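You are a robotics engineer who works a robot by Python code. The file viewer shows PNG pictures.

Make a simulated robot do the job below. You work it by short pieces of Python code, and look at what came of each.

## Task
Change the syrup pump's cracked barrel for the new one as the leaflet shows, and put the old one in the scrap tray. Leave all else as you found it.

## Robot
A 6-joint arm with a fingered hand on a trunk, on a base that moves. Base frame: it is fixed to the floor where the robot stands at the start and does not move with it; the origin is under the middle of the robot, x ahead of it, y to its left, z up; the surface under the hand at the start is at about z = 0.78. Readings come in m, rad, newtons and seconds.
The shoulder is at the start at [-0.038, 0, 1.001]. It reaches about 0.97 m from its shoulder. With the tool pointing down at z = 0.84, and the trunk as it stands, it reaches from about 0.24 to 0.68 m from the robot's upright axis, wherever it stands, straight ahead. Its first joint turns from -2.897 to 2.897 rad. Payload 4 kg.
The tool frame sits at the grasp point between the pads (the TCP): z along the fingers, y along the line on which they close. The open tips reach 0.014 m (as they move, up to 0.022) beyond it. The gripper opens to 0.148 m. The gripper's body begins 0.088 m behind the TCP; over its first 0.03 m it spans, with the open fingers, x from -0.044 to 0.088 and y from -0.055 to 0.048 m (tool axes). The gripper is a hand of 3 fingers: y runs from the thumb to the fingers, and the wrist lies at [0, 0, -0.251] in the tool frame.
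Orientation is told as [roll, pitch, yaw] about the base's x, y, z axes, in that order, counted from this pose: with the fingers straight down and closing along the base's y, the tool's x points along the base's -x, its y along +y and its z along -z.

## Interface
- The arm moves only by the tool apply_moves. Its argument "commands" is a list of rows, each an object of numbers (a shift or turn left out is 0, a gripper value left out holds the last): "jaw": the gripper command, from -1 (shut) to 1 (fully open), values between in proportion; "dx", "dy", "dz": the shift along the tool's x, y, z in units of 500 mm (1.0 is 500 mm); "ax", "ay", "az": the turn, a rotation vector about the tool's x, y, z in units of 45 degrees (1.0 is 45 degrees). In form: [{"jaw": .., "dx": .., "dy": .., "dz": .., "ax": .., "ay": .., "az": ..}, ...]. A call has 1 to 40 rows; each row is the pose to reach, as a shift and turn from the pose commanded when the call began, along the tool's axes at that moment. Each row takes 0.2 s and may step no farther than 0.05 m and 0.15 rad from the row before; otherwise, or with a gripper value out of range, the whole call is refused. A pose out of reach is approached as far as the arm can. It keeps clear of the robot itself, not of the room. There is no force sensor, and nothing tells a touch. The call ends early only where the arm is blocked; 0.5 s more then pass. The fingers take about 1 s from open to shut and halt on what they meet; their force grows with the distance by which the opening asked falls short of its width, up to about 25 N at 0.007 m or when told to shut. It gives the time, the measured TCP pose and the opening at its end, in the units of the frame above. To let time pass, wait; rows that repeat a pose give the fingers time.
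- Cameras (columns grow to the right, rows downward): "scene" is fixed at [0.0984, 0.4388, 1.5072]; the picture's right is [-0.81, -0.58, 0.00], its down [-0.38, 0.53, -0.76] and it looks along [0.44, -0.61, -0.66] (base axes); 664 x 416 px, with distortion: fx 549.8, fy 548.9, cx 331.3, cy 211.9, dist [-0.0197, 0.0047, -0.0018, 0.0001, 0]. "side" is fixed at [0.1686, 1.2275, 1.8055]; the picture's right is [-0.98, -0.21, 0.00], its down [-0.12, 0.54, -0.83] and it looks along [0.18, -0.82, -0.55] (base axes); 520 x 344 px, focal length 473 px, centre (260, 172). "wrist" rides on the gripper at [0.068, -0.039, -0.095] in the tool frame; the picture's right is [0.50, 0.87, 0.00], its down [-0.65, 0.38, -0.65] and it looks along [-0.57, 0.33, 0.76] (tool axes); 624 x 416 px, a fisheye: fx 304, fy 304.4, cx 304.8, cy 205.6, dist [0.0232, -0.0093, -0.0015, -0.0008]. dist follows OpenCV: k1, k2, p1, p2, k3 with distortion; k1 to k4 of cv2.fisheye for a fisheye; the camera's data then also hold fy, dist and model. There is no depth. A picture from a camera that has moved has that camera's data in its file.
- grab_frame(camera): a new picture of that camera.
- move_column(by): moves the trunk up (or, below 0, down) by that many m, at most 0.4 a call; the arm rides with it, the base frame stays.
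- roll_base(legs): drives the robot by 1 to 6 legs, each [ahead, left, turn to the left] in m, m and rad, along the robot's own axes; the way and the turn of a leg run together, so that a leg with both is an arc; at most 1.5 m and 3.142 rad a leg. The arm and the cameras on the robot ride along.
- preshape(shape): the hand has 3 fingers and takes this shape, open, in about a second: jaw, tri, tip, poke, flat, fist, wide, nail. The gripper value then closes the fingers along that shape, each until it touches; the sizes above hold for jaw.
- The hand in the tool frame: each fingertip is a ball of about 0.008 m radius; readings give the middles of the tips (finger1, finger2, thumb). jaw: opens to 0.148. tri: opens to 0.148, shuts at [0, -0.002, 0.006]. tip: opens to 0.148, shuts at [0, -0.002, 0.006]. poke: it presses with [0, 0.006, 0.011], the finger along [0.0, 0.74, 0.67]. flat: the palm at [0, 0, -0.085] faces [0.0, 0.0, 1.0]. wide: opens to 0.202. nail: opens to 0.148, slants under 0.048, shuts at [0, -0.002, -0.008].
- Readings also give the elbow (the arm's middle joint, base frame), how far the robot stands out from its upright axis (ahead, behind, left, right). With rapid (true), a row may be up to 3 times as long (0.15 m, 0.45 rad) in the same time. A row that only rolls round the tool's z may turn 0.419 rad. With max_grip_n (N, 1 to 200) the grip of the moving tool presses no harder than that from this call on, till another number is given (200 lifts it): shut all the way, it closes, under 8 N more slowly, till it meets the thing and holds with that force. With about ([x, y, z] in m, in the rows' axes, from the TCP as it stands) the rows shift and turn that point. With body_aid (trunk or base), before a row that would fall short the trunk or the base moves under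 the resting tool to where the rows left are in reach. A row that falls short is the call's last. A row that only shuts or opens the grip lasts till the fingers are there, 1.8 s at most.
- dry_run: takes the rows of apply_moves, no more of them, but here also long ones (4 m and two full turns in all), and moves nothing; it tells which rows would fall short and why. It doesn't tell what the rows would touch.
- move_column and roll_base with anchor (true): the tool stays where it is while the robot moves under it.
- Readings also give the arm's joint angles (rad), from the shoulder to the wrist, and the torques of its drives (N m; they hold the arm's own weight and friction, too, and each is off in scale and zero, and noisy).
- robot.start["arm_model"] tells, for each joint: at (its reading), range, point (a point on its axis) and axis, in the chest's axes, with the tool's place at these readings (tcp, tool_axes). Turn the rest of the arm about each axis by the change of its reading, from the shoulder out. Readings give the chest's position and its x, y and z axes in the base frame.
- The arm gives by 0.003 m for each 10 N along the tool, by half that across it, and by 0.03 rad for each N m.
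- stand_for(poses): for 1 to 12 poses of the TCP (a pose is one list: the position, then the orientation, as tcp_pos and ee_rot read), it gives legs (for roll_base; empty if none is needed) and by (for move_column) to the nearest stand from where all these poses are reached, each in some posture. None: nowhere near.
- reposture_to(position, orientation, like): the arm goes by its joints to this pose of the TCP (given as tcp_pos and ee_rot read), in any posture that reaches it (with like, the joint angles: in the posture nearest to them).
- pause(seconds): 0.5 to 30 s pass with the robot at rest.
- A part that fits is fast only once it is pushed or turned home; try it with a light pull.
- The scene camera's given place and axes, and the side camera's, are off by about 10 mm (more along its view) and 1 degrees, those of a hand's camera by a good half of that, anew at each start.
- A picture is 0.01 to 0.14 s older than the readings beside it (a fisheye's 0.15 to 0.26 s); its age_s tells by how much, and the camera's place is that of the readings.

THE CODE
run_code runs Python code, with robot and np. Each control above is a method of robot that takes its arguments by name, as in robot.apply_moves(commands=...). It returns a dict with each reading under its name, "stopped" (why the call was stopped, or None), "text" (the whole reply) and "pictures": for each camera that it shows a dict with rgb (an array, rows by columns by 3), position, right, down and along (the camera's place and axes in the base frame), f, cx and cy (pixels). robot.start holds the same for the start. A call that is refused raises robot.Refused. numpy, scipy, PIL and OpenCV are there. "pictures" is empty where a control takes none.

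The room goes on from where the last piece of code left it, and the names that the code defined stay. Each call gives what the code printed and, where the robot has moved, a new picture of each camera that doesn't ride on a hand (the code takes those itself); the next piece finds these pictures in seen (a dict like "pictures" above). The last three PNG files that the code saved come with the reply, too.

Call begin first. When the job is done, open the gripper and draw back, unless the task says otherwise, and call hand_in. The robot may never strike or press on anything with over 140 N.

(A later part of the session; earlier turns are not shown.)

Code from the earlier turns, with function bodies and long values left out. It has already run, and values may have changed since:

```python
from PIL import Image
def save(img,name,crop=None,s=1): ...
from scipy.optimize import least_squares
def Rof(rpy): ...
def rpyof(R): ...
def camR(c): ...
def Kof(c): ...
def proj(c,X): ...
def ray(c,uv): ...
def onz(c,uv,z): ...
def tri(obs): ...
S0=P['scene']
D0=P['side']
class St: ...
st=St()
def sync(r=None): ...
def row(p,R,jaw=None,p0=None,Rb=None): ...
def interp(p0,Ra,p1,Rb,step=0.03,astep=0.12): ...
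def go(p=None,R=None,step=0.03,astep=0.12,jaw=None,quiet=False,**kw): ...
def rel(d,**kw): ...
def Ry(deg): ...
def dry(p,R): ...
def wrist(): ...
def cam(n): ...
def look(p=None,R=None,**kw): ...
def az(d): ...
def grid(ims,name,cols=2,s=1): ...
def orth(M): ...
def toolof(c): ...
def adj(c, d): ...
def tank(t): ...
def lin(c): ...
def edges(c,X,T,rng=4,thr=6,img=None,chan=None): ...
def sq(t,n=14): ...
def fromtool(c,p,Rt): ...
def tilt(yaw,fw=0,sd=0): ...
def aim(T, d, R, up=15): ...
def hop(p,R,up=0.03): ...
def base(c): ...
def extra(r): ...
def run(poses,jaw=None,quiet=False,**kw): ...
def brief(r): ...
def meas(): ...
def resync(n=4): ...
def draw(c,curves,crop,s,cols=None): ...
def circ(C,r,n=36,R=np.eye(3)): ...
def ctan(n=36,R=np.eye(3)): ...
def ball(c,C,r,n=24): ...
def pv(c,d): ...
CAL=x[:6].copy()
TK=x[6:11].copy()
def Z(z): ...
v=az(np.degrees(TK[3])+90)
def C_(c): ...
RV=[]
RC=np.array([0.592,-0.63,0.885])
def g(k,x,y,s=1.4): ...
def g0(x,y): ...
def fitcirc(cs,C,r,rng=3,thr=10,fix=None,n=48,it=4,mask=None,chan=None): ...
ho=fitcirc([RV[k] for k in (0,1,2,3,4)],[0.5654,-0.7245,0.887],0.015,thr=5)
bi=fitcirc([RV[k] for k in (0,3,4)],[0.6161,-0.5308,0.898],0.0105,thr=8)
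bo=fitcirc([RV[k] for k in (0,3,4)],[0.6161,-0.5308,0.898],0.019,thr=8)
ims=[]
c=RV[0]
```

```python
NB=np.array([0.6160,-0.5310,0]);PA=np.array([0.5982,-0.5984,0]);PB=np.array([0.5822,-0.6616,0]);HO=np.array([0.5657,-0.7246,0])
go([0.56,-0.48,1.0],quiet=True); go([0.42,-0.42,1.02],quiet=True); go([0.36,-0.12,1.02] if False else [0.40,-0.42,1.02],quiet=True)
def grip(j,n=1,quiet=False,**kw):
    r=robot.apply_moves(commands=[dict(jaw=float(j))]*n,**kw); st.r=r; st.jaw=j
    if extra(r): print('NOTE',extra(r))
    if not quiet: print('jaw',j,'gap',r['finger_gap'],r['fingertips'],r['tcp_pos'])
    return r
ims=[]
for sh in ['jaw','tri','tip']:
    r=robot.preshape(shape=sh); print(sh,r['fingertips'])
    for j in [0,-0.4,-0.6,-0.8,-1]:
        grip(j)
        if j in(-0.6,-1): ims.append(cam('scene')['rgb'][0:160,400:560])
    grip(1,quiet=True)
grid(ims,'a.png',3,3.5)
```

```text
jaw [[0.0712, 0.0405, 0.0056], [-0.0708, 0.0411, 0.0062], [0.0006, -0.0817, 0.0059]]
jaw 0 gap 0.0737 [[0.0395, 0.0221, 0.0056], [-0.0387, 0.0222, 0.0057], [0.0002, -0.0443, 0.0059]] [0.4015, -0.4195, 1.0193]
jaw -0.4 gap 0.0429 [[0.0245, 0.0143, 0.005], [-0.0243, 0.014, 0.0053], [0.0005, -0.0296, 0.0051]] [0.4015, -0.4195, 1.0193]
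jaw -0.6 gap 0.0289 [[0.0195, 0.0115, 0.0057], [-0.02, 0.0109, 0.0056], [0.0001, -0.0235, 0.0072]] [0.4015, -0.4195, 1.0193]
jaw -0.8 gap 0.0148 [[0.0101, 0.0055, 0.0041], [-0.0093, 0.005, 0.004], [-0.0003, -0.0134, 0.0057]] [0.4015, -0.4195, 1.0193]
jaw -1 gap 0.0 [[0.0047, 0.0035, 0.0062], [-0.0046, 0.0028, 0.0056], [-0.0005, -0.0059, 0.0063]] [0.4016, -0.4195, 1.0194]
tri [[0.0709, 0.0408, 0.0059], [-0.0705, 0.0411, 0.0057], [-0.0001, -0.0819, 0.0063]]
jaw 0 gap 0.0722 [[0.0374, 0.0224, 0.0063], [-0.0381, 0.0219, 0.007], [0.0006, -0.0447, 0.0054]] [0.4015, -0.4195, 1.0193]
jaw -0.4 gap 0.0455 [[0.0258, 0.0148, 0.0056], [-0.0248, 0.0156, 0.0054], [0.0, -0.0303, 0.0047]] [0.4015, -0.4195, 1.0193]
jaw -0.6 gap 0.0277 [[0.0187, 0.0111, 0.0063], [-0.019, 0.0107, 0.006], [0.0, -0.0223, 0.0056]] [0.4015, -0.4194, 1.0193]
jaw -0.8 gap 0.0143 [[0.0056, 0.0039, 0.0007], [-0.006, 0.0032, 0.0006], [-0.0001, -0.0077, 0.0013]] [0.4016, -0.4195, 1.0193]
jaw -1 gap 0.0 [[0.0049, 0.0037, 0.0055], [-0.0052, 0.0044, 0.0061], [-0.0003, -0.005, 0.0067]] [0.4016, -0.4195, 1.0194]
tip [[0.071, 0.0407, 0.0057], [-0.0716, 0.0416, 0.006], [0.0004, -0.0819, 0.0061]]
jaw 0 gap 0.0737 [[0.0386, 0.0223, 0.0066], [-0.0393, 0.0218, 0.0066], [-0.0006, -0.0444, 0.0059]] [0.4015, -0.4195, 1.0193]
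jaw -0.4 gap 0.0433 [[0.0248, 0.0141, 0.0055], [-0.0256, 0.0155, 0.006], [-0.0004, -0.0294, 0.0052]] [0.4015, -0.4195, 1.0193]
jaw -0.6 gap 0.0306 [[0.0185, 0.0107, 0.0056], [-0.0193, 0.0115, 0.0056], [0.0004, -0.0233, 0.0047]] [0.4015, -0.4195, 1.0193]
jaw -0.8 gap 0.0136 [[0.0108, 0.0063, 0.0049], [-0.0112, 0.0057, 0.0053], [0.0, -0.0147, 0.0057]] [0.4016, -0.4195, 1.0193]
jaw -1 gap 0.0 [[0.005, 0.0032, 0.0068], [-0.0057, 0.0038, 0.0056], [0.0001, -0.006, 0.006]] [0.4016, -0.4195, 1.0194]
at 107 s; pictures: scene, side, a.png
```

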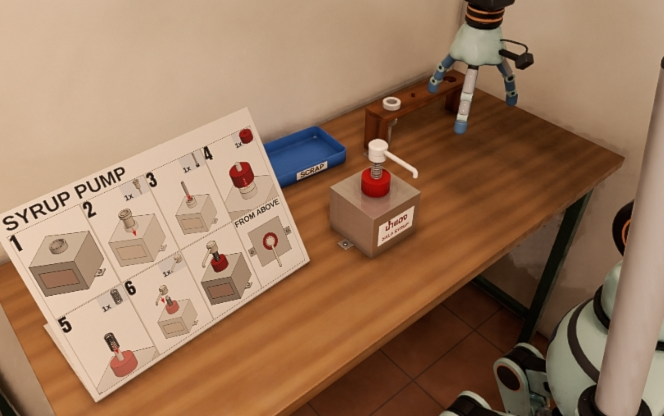

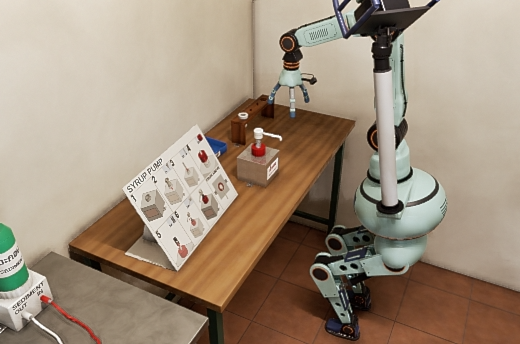

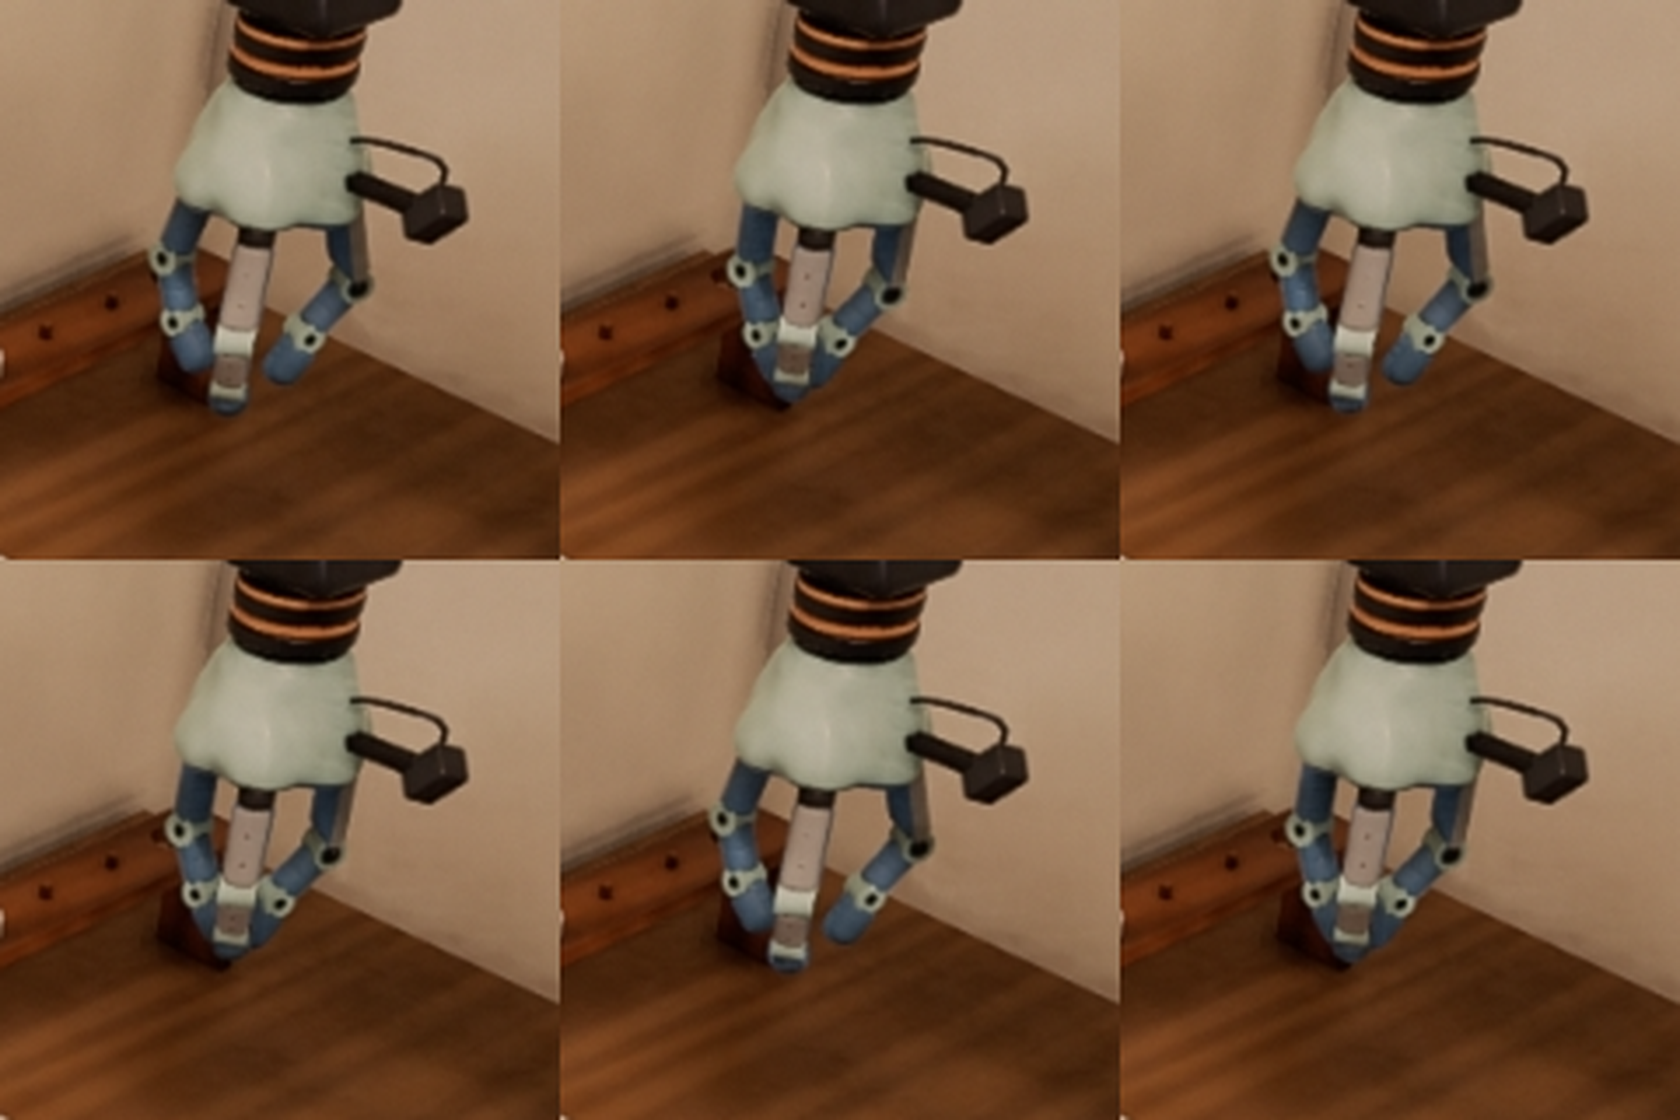

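```python
r=robot.preshape(shape='tri'); st.r=r
T_=tank(TK)
pts=[(T_['FL'],(373.4,219)),(T_['FR'],(420.3,191.6)),(T_['BL'],(329.8,187.2)),(T_['FL']-[0,0,0.1],(371.8,258)),(NB+[0,0,0.899],(391.3,101.5)),(HO+[0,0,0.887],(449.3,79)),(Z(0.982),(378,143.8)),(np.array([0.5088,-0.1903,0.7837]),(345,243.7)),(np.array([0.5976,-0.4749,0.887]),(385.5,120.5)),(np.array([0.5844,-0.7821,0.887]),(453,69))]
def res(d): return np.r_[np.concatenate([proj(adj(S0,d),X)[0]-uv for X,uv in pts]),d[:3]/0.01*0.5,d[3:]/0.017*0.5]
s=least_squares(res,np.zeros(6)); print(s.x,s.fun.round(1)); SCAL=s.x
def seg(A,B,n=12): 
    A=np.array(A);B=np.array(B);f=np.linspace(0.08,0.92,n)[:,None]; return A+(B-A)*f,np.tile((B-A)/np.linalg.norm(B-A),(n,1))
ru=(NB-HO)/np.linalg.norm(NB-HO)
M=[seg(T_['FL'],T_['FR']),seg(T_['FL'],T_['BL']),seg(T_['BL'],T_['BL']-[0,0,0.1]),seg(T_['FR'],T_['FR']-[0,0,0.1]),seg(T_['FR'],(T_['FR']+T_['BR'])/2,6),seg(T_['BL'],(T_['BL']+T_['BR'])/2,6),(circ(NB+[0,0,0.899],0.0117,16),ctan(16)),(circ(HO+[0,0,0.887],0.016,16),ctan(16))]
MX=np.vstack([m[0] for m in M]);MT=np.vstack([m[1] for m in M])
for nm,c0,d in [('scene',S0,SCAL),('side',D0,None)]:
    if d is None:
        pts2=[(T_['FL'],(266.5,165)),(T_['FR'],(279,150)),(T_['BL'],(236.5,157.3)),(T_['FL']-[0,0,0.1],(265.3,186.5)),(NB+[0,0,0.899],(242.6,114.5)),(HO+[0,0,0.887],(263,99)),(Z(0.982),(258,129.5))]
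        d=least_squares(lambda d:np.r_[np.concatenate([proj(adj(D0,d),X)[0]-uv for X,uv in pts2]),d[:3]/0.01*0.5,d[3:]/0.017*0.5],np.zeros(6)).x
    for it in range(3):
        e,n,ok=edges(adj(c0,d),MX,MT,rng=1.5,thr=6,img=lin(c0))
        s=least_squares(lambda d:np.r_[(((proj(adj(c0,d),MX)-e)*n).sum(1))[ok],d[:3]/0.01*0.3,d[3:]/0.017*0.3],d,loss='soft_l1',f_scale=0.3,x_scale=0.001); d=s.x
    print(nm,d,np.median(np.abs(s.fun)),ok.sum())
    if nm=='scene': SCAL=d
    else: DCAL=d
def scene(): return adj(cam('scene'),SCAL)
def side(): return adj(cam('side'),DCAL)
cv=[MX,circ(Z(0.911),0.026),circ(Z(0.979),0.0165),circ(Z(0.953),0.0165),circ(NB+[0,0,0.899],0.02),np.array([PA+[0,0,0.897],PB+[0,0,0.897]])]
Image.fromarray(draw(adj(S0,SCAL),cv,(310,55,490,265),6)).save('a.png')
Image.fromarray(draw(adj(D0,DCAL),cv,(220,85,300,195),9)).save('b.png')
```

```text
[ 0.008  -0.0042 -0.0201 -0.0025  0.0013 -0.0076] [ 0.3  0.2  0.4 -0.2  0.  -0.2 -0.5  0.8  0.2  0.3  0.   0.6 -0.3 -0.1  0.2 -0.3 -0.2 -0.9 -0.3 -0.2  0.4 -0.2 -1.  -0.1  0.  -0.2]
scene [ 0.0034 -0.0091 -0.0141  0.0025 -0.0043 -0.0032] 0.05638210359485338 77
side [-0.0182 -0.0263 -0.0451  0.0163 -0.0164  0.0167] 0.1909145600602814 81
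at 108 s; pictures: scene, side, a.png, b.png
```

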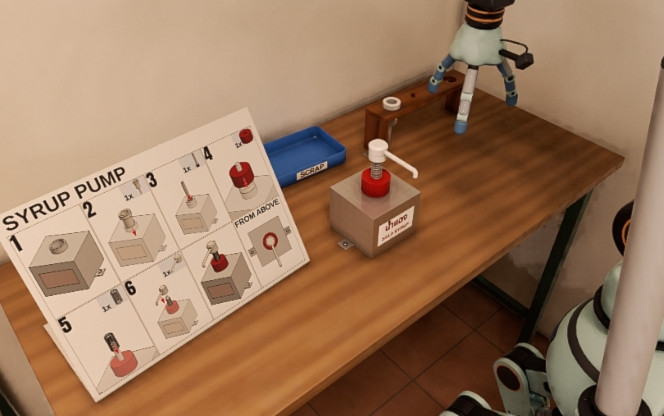

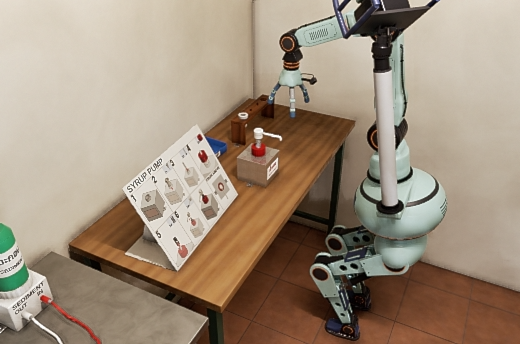

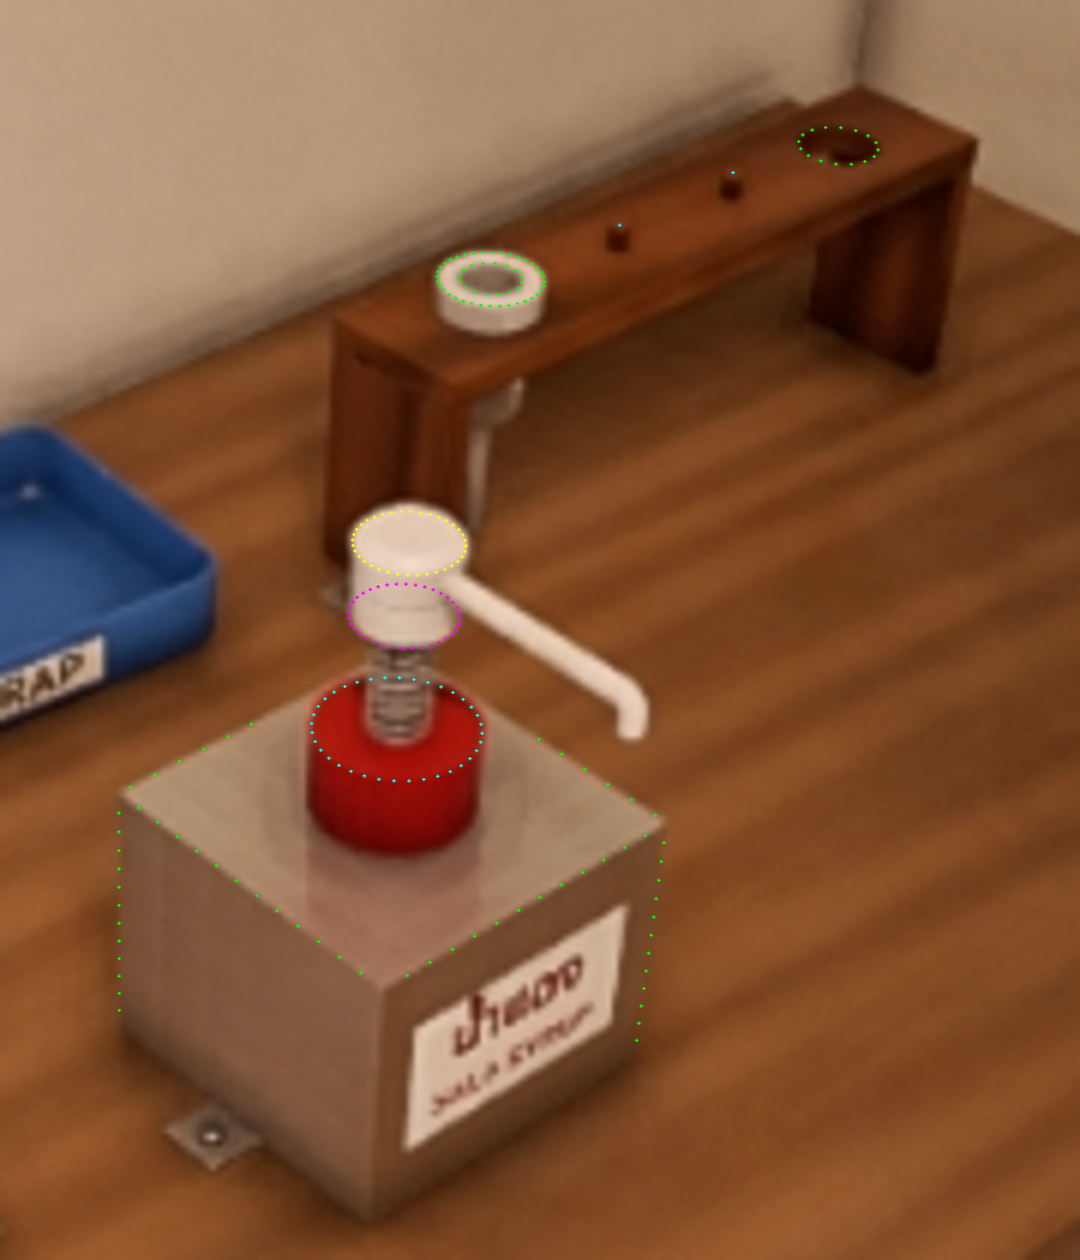

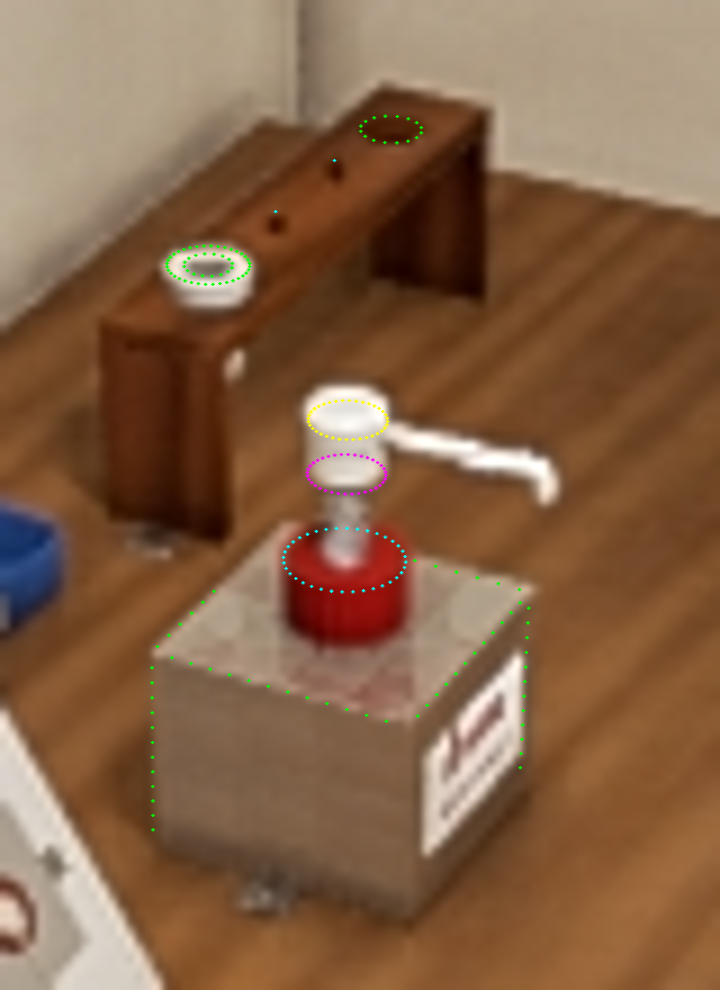

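```python
def J(gap): return gap/0.074-1
YH=np.degrees(TK[3])-150
go([0.45,-0.33,1.05],Ry(-100),quiet=True); go(Z(1.02),Ry(YH),jaw=J(0.065)); resync(6); go(Z(1.02),Ry(YH))
def tankfit(c,rng=3,n=24,thr=10):
    b=base(c); d=np.zeros(6); X,Tn=sq(TK,n)
    for it in range(3):
        e,nn,ok=edges(adj(pv(b,d),CAL),X,Tn,rng=rng if it==0 else 2,thr=thr,img=lin(c))
        def res(d):
            o=(((proj(adj(pv(b,d),CAL),X)-e)*nn).sum(1))[ok]; o=np.sign(o)*np.sqrt(0.09*np.log1p(o**2/0.09))/0.4
            return np.r_[o,d[:3]/0.0008,d[3:]/0.001]
        s=least_squares(res,d,x_scale=0.001); d=s.x
    o=adj(pv(b,d),CAL); o['tool']=toolof(pv(b,d)); o['fl']=c['fl']
    print('tankfit n',ok.sum(),'med',np.median(np.abs(s.fun[:-6])).round(2),'shift',(d[:3]*1000).round(1),'tool',o['tool'][0],'vs cmd',((o['tool'][0]-st.p)*1000).round(1),'rot',np.degrees(rpyof(o['tool'][1])).round(2))
    return o
def crop_at(c,X,w,h=None):
    q=proj(c,X)[0].astype(int);h=h or w; return (q[0]-w,q[1]-h,q[0]+w,q[1]+h)
c=tankfit(look())
Image.fromarray(draw(c,[sq(TK)[0],circ(Z(0.979),0.0165),circ(Z(0.911),0.026)],(120,0,500,330),3.5)).save('a.png')
```

```text
t 112.7 tcp [0.4894, -0.2601, 1.0192] err mm [-1.   0.8 -0.8] rot [   0.2    0.1 -164.7] gap 0.0643 stop None
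resync [-0.0007  0.001  -0.0006] [0.0003 0.0008 0.0007] [-0.1272 -0.053  -0.0101]
t 116.4 tcp [0.4911, -0.2612, 1.0219] err mm [ 0.7 -0.3  1.9] rot [   0.2    0.1 -164.6] gap 0.0644 stop None
tankfit n 75 med 0.19 shift [-0.7  0.7  0.4] tool [ 0.4899 -0.2604  1.0216] vs cmd [-0.4  0.5  1.6] rot [   0.12   -0.01 -164.65]
at 117 s; pictures: scene, side, a.png
```

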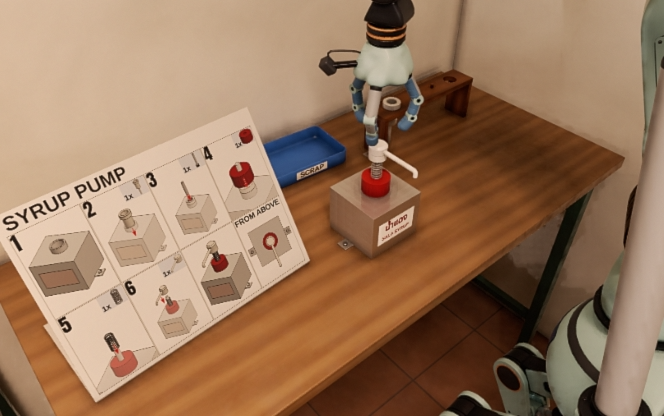

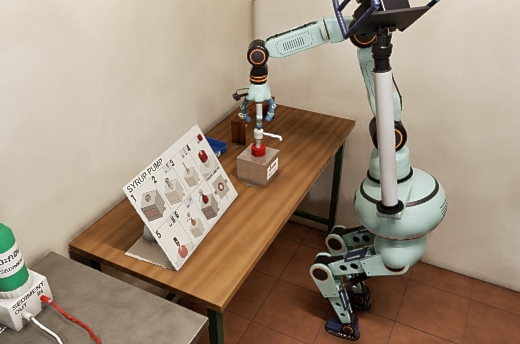

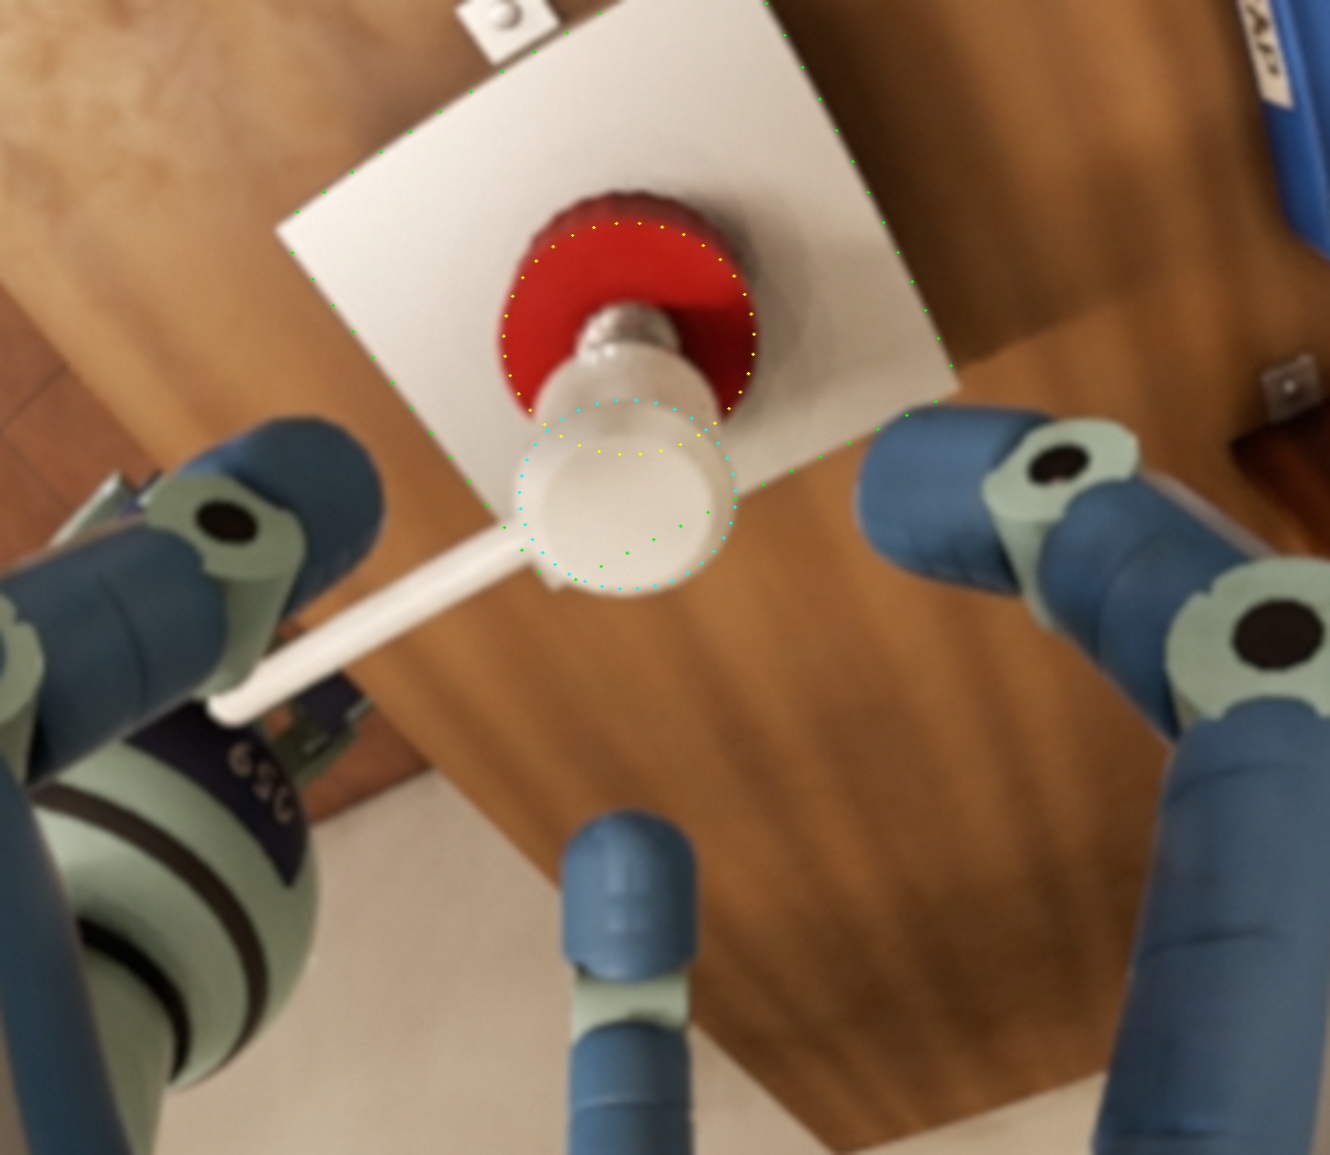

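```python
go(Z(0.971),step=0.012)
c=tankfit(look()); c0=c
grip(J(0.042))
r=grip(-1,max_grip_n=25)
c=tankfit(look()); print(st.r['fingertips'],st.r['finger_gap'],st.r['joint torques'])
cv=[circ(Z(0.979),0.0165),circ(Z(0.953),0.0165),circ(Z(0.911),0.026)]
grid([draw(k,cv,(190,40,420,300),3.5) for k in (c0,c)],'a.png')
HG0=c
```

```text
t 118.4 tcp [0.4926, -0.2612, 0.9728] err mm [ 2.2 -0.3  1.8] rot [   0.2   -0.1 -164.6] gap 0.0644 stop None
tankfit n 61 med 0.2 shift [-1.1  0.9  0.4] tool [ 0.4915 -0.2595  0.9723] vs cmd [1.2 1.4 1.3] rot [   0.09    0.05 -164.63]
jaw -0.43243243243243235 gap 0.0417 [[0.0239, 0.014, 0.0054], [-0.0232, 0.0133, 0.006], [0.0001, -0.0287, 0.0048]] [0.4929, -0.2615, 0.9728]
jaw -1 gap 0.0299 [[0.0171, 0.0098, 0.0053], [-0.0184, 0.0105, 0.0057], [-0.0004, -0.0211, 0.0058]] [0.4928, -0.2614, 0.9724]
tankfit n 62 med 0.2 shift [-1.   0.9  0.5] tool [ 0.4915 -0.2594  0.9721] vs cmd [1.2 1.5 1.1] rot [   0.01   -0.03 -164.65]
[[0.0171, 0.0098, 0.0053], [-0.0184, 0.0105, 0.0057], [-0.0004, -0.0211, 0.0058]] 0.0301 [-0.56, -15.25, 0.05, -7.28, 0.0, -0.15, -0.01]
at 122 s; pictures: scene, side, a.png
```

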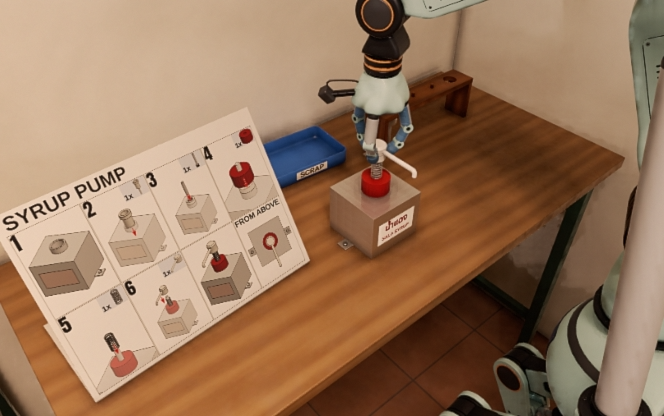

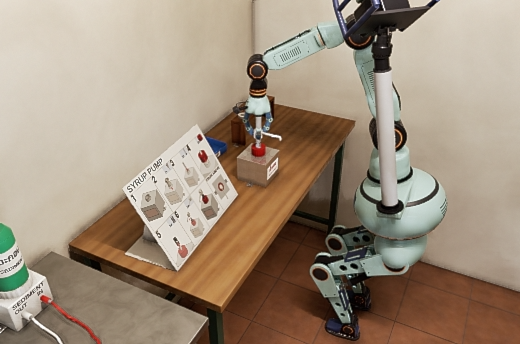

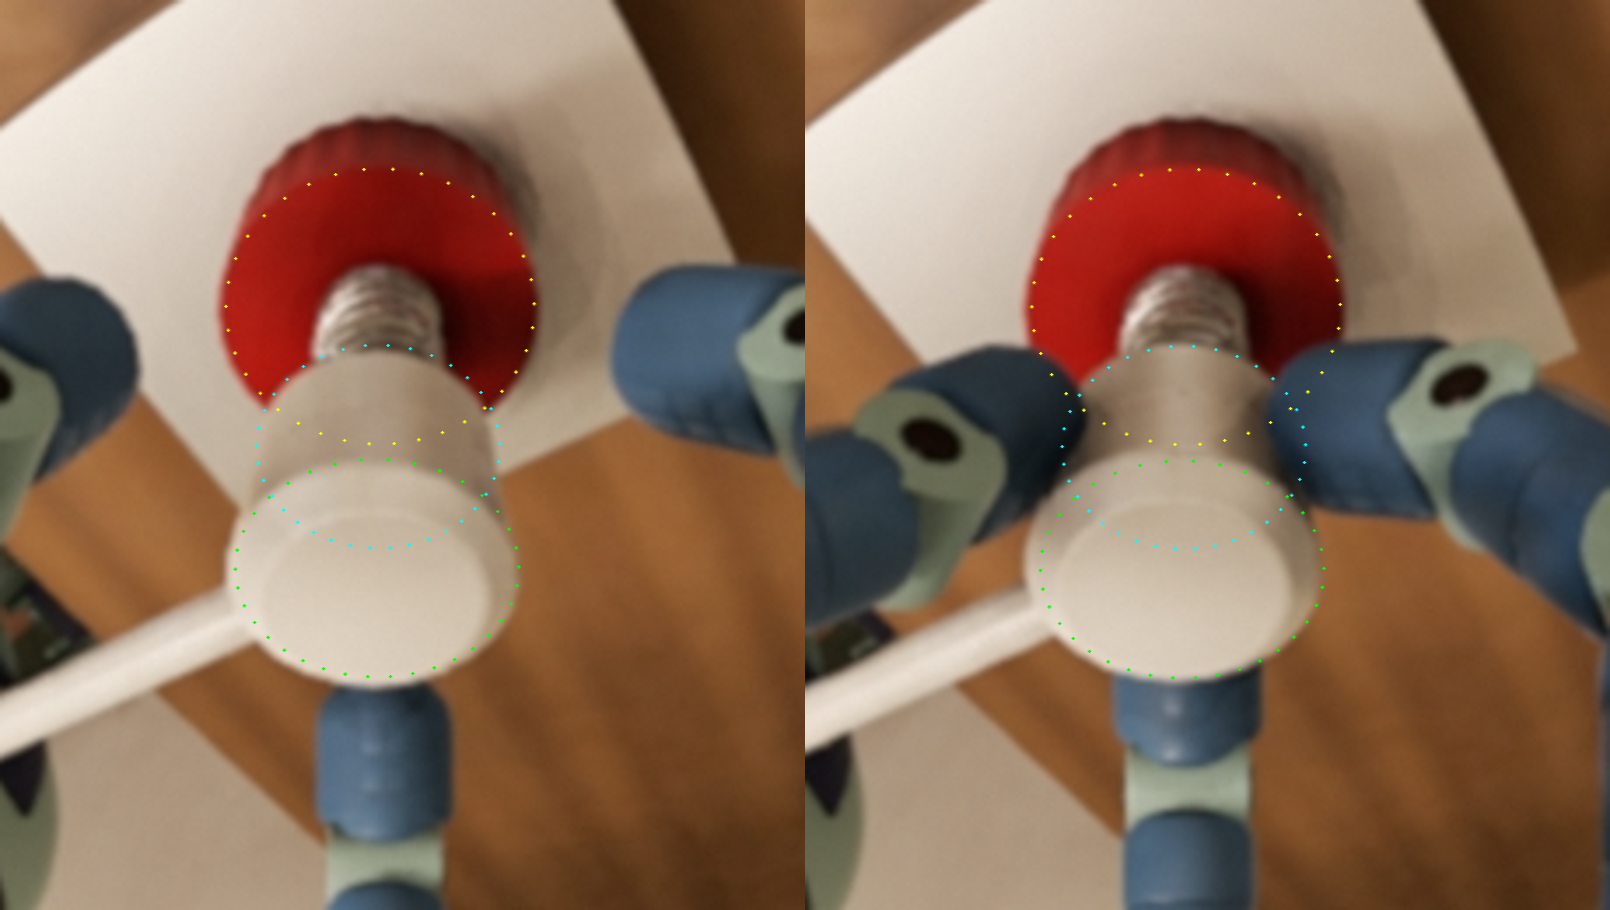

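```python
def tq(r=None):
    r=r or st.r
    print('cmdz %.4f'%st.p[2],'err',((np.array(r['tcp_pos'])-st.p)*1000).round(1),'tq',r['joint torques'],'gap',r['finger_gap'],'tipz',np.array(r['fingertips'])[:,2].mean().round(4),'rot',np.degrees(r['ee_rot']).round(1))
rel([-0.0008,-0.0010,0],quiet=True); tq()
ims=[]
for i in range(4):
    rel([0,0,0.003],quiet=True); tq()
    c=tankfit(look()); ims.append(draw(c,cv,(190,40,420,300),3)); 
grid(ims,'a.png')
s=scene(); Image.fromarray(draw(s,cv,(335,110,425,210),9)).save('b.png')
```

```text
cmdz 0.9710 err [1.  2.6 1.4] tq [-0.35, -15.06, 0.31, -6.84, -0.04, -0.11, -0.02] gap 0.0301 tipz 0.0056 rot [   0.1    0.1 -164.6]
cmdz 0.9740 err [ 0.4  0.  -0.1] tq [-0.65, -14.92, 0.09, -7.19, -0.06, 0.08, 0.0] gap 0.0301 tipz 0.0056 rot [   0.1    0.2 -164.6]
tankfit n 59 med 0.21 shift [-0.4 -0.   0.5] tool [ 0.4895 -0.2606  0.9747] vs cmd [-0.1  1.3  0.7] rot [   0.06    0.04 -164.64]
cmdz 0.9770 err [-0.5  0.6 -0.1] tq [-0.91, -14.39, -0.06, -7.36, -0.11, 0.09, 0.04] gap 0.0301 tipz 0.0056 rot [   0.1    0.1 -164.6]
tankfit n 54 med 0.12 shift [0.4 0.3 0.2] tool [ 0.4891 -0.2607  0.9781] vs cmd [-0.4  1.2  1.1] rot [   0.02    0.06 -164.63]
cmdz 0.9800 err [0.3 0.  3. ] tq [-0.54, -14.69, 0.22, -7.29, -0.06, -0.03, -0.05] gap 0.0301 tipz 0.0056 rot [   0.1    0.1 -164.6]
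tankfit n 59 med 0.16 shift [-0.5  0.7  0.2] tool [ 0.4897 -0.2614  0.982 ] vs cmd [0.2 0.5 2. ] rot [   0.01    0.04 -164.64]
cmdz 0.9830 err [ 1.1 -0.1  1. ] tq [-0.46, -14.92, -0.01, -7.37, -0.08, 0.05, -0.01] gap 0.0301 tipz 0.0056 rot [   0.1    0.1 -164.6]
tankfit n 59 med 0.12 shift [-0.9  0.6  0.6] tool [ 0.4891 -0.2618  0.9848] vs cmd [-0.5  0.1  1.8] rot [   0.01    0.01 -164.67]
at 127 s; pictures: scene, side, a.png, b.png
```

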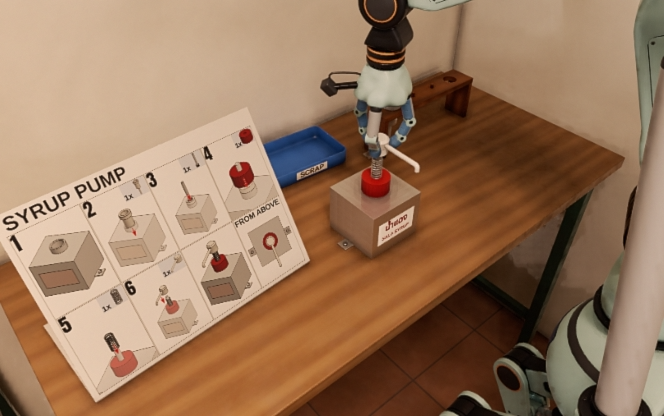

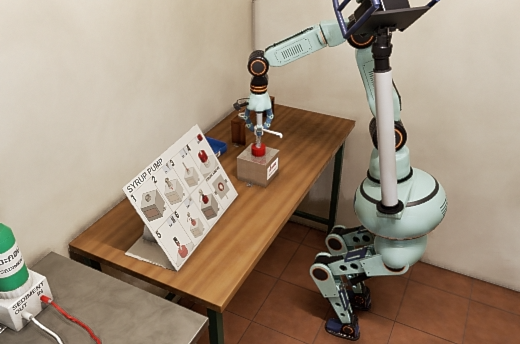

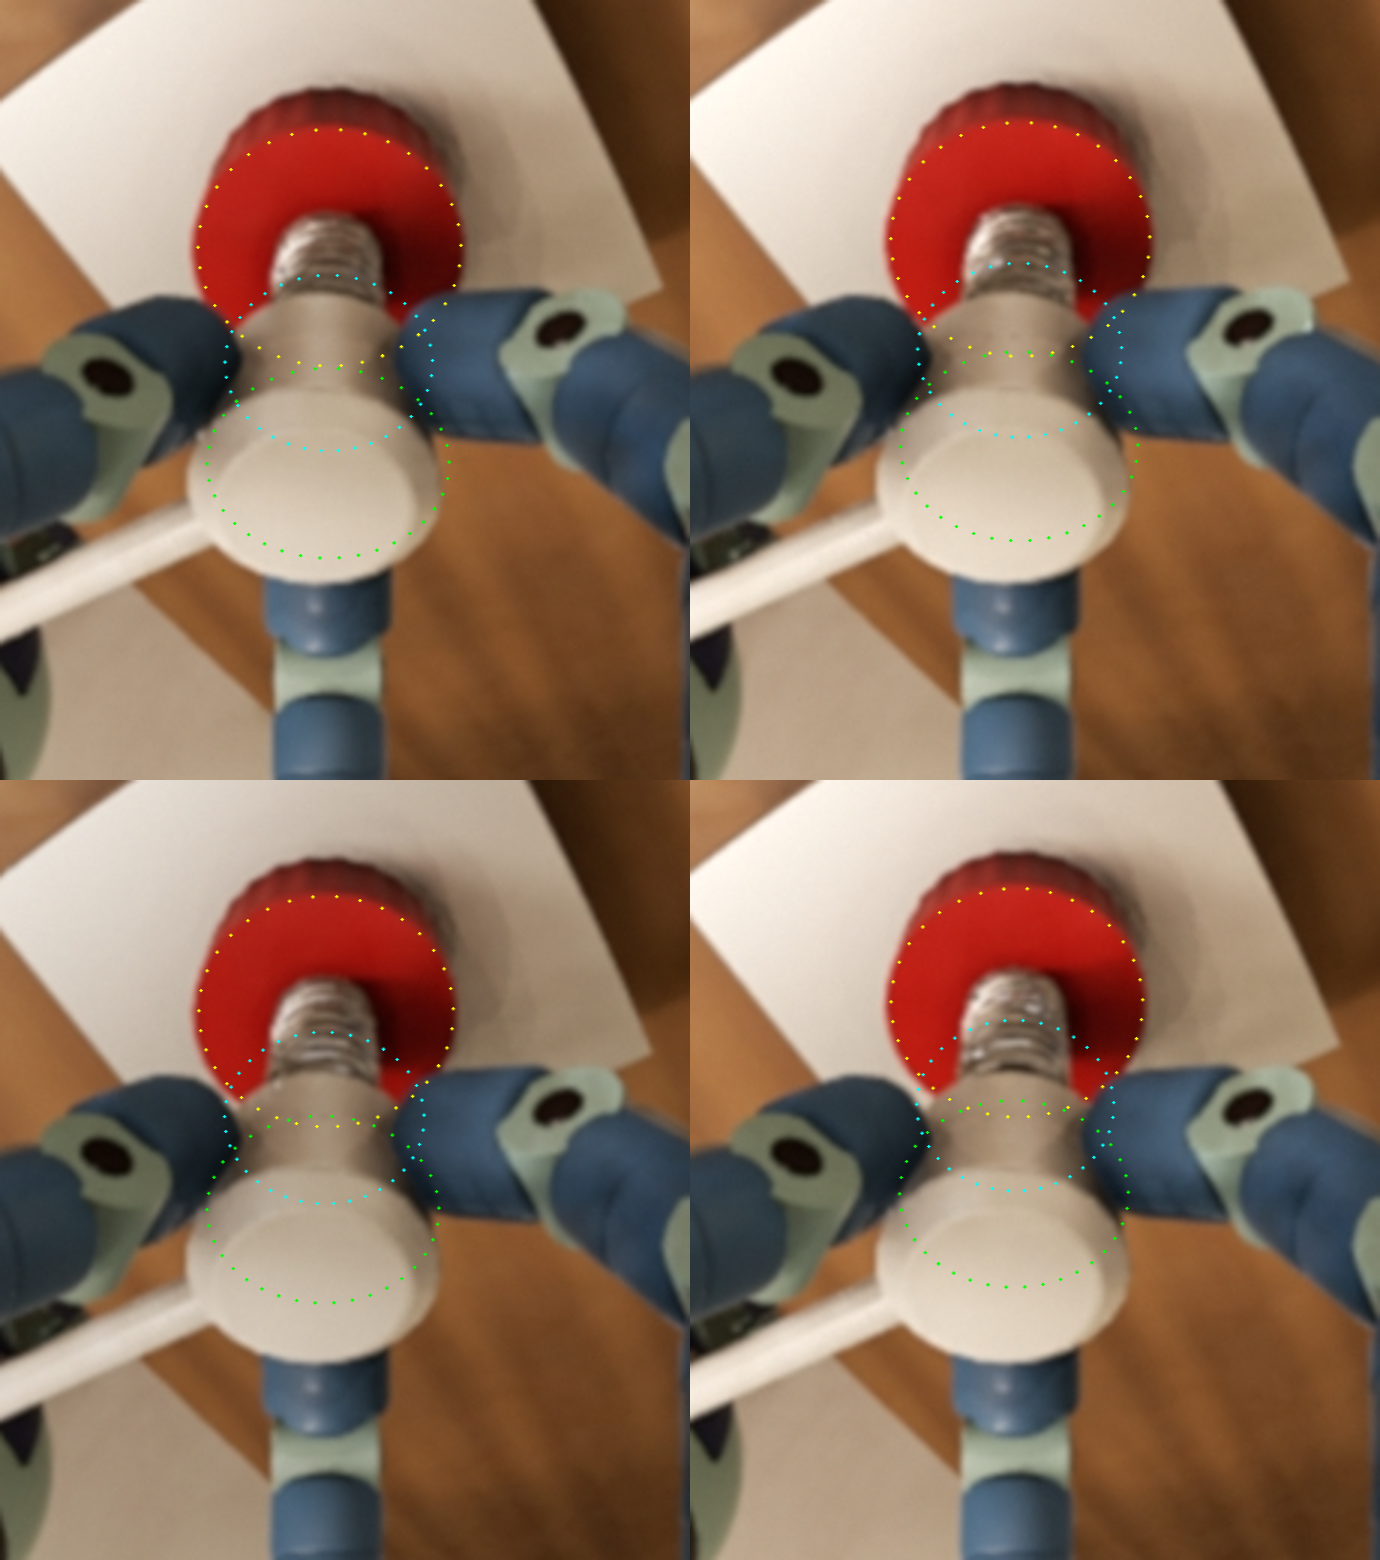

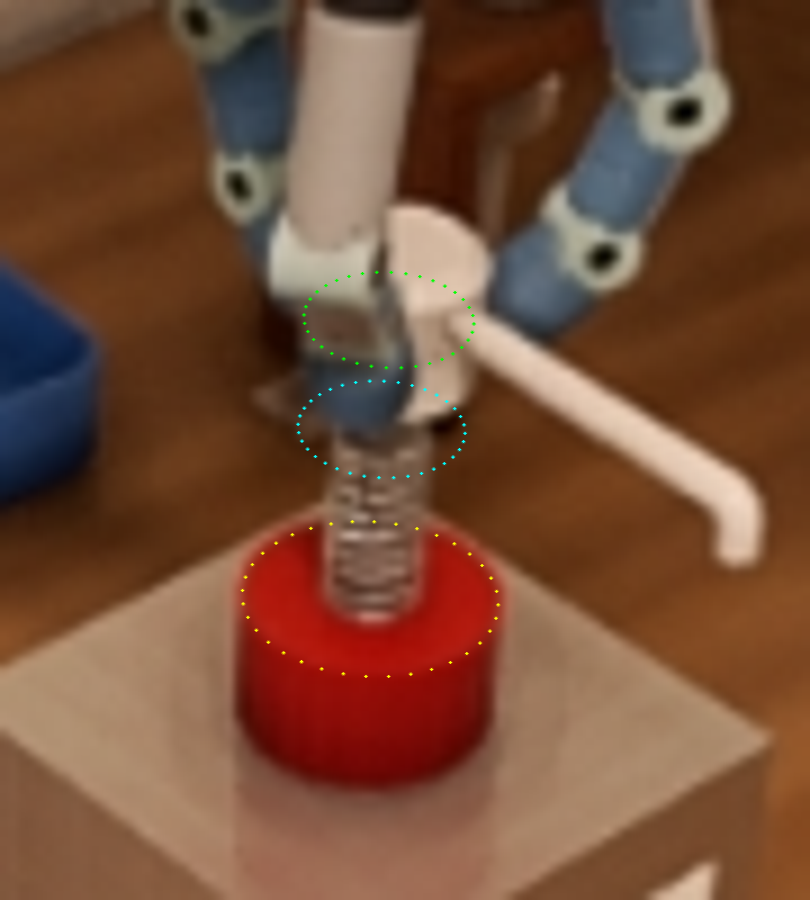

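```python
ims=[];sc=[]
for i in range(3):
    rel([0,0,0.006],quiet=True,step=0.003); tq()
    c=tankfit(look()); ims.append(draw(c,cv[2:],(190,40,420,300),2.5)); sc.append(draw(scene(),cv[2:],(335,100,425,210),6))
grid(ims+sc,'a.png',3)
```

```text
cmdz 0.9890 err [0.4 0.9 0.8] tq [-0.6, -14.35, 0.29, -7.49, -0.02, -0.02, 0.03] gap 0.0301 tipz 0.0056 rot [   0.1    0.1 -164.6]
tankfit n 58 med 0.15 shift [0.1 0.2 0.5] tool [ 0.4896 -0.2611  0.9902] vs cmd [0.1 0.8 1.2] rot [   0.04    0.03 -164.64]
cmdz 0.9950 err [0.5 0.3 1.5] tq [-0.71, -14.48, 0.15, -7.63, 0.01, -0.04, -0.02] gap 0.0301 tipz 0.0053 rot [   0.1    0.1 -164.6]
tankfit n 59 med 0.14 shift [-0.3  1.   0.7] tool [ 0.4897 -0.261   0.9965] vs cmd [0.1 0.9 1.5] rot [   0.03    0.02 -164.65]
cmdz 1.0010 err [-0.8 -0.2  0.3] tq [-0.05, -14.85, 0.42, -7.49, -0.04, 0.0, -0.03] gap 0.0301 tipz 0.0054 rot [   0.1    0.1 -164.6]
tankfit n 63 med 0.19 shift [-0.4  0.1  0.2] tool [ 0.4893 -0.2621  1.0017] vs cmd [-0.2 -0.2  0.7] rot [   0.      0.04 -164.6 ]
at 131 s; pictures: scene, side, a.png
```

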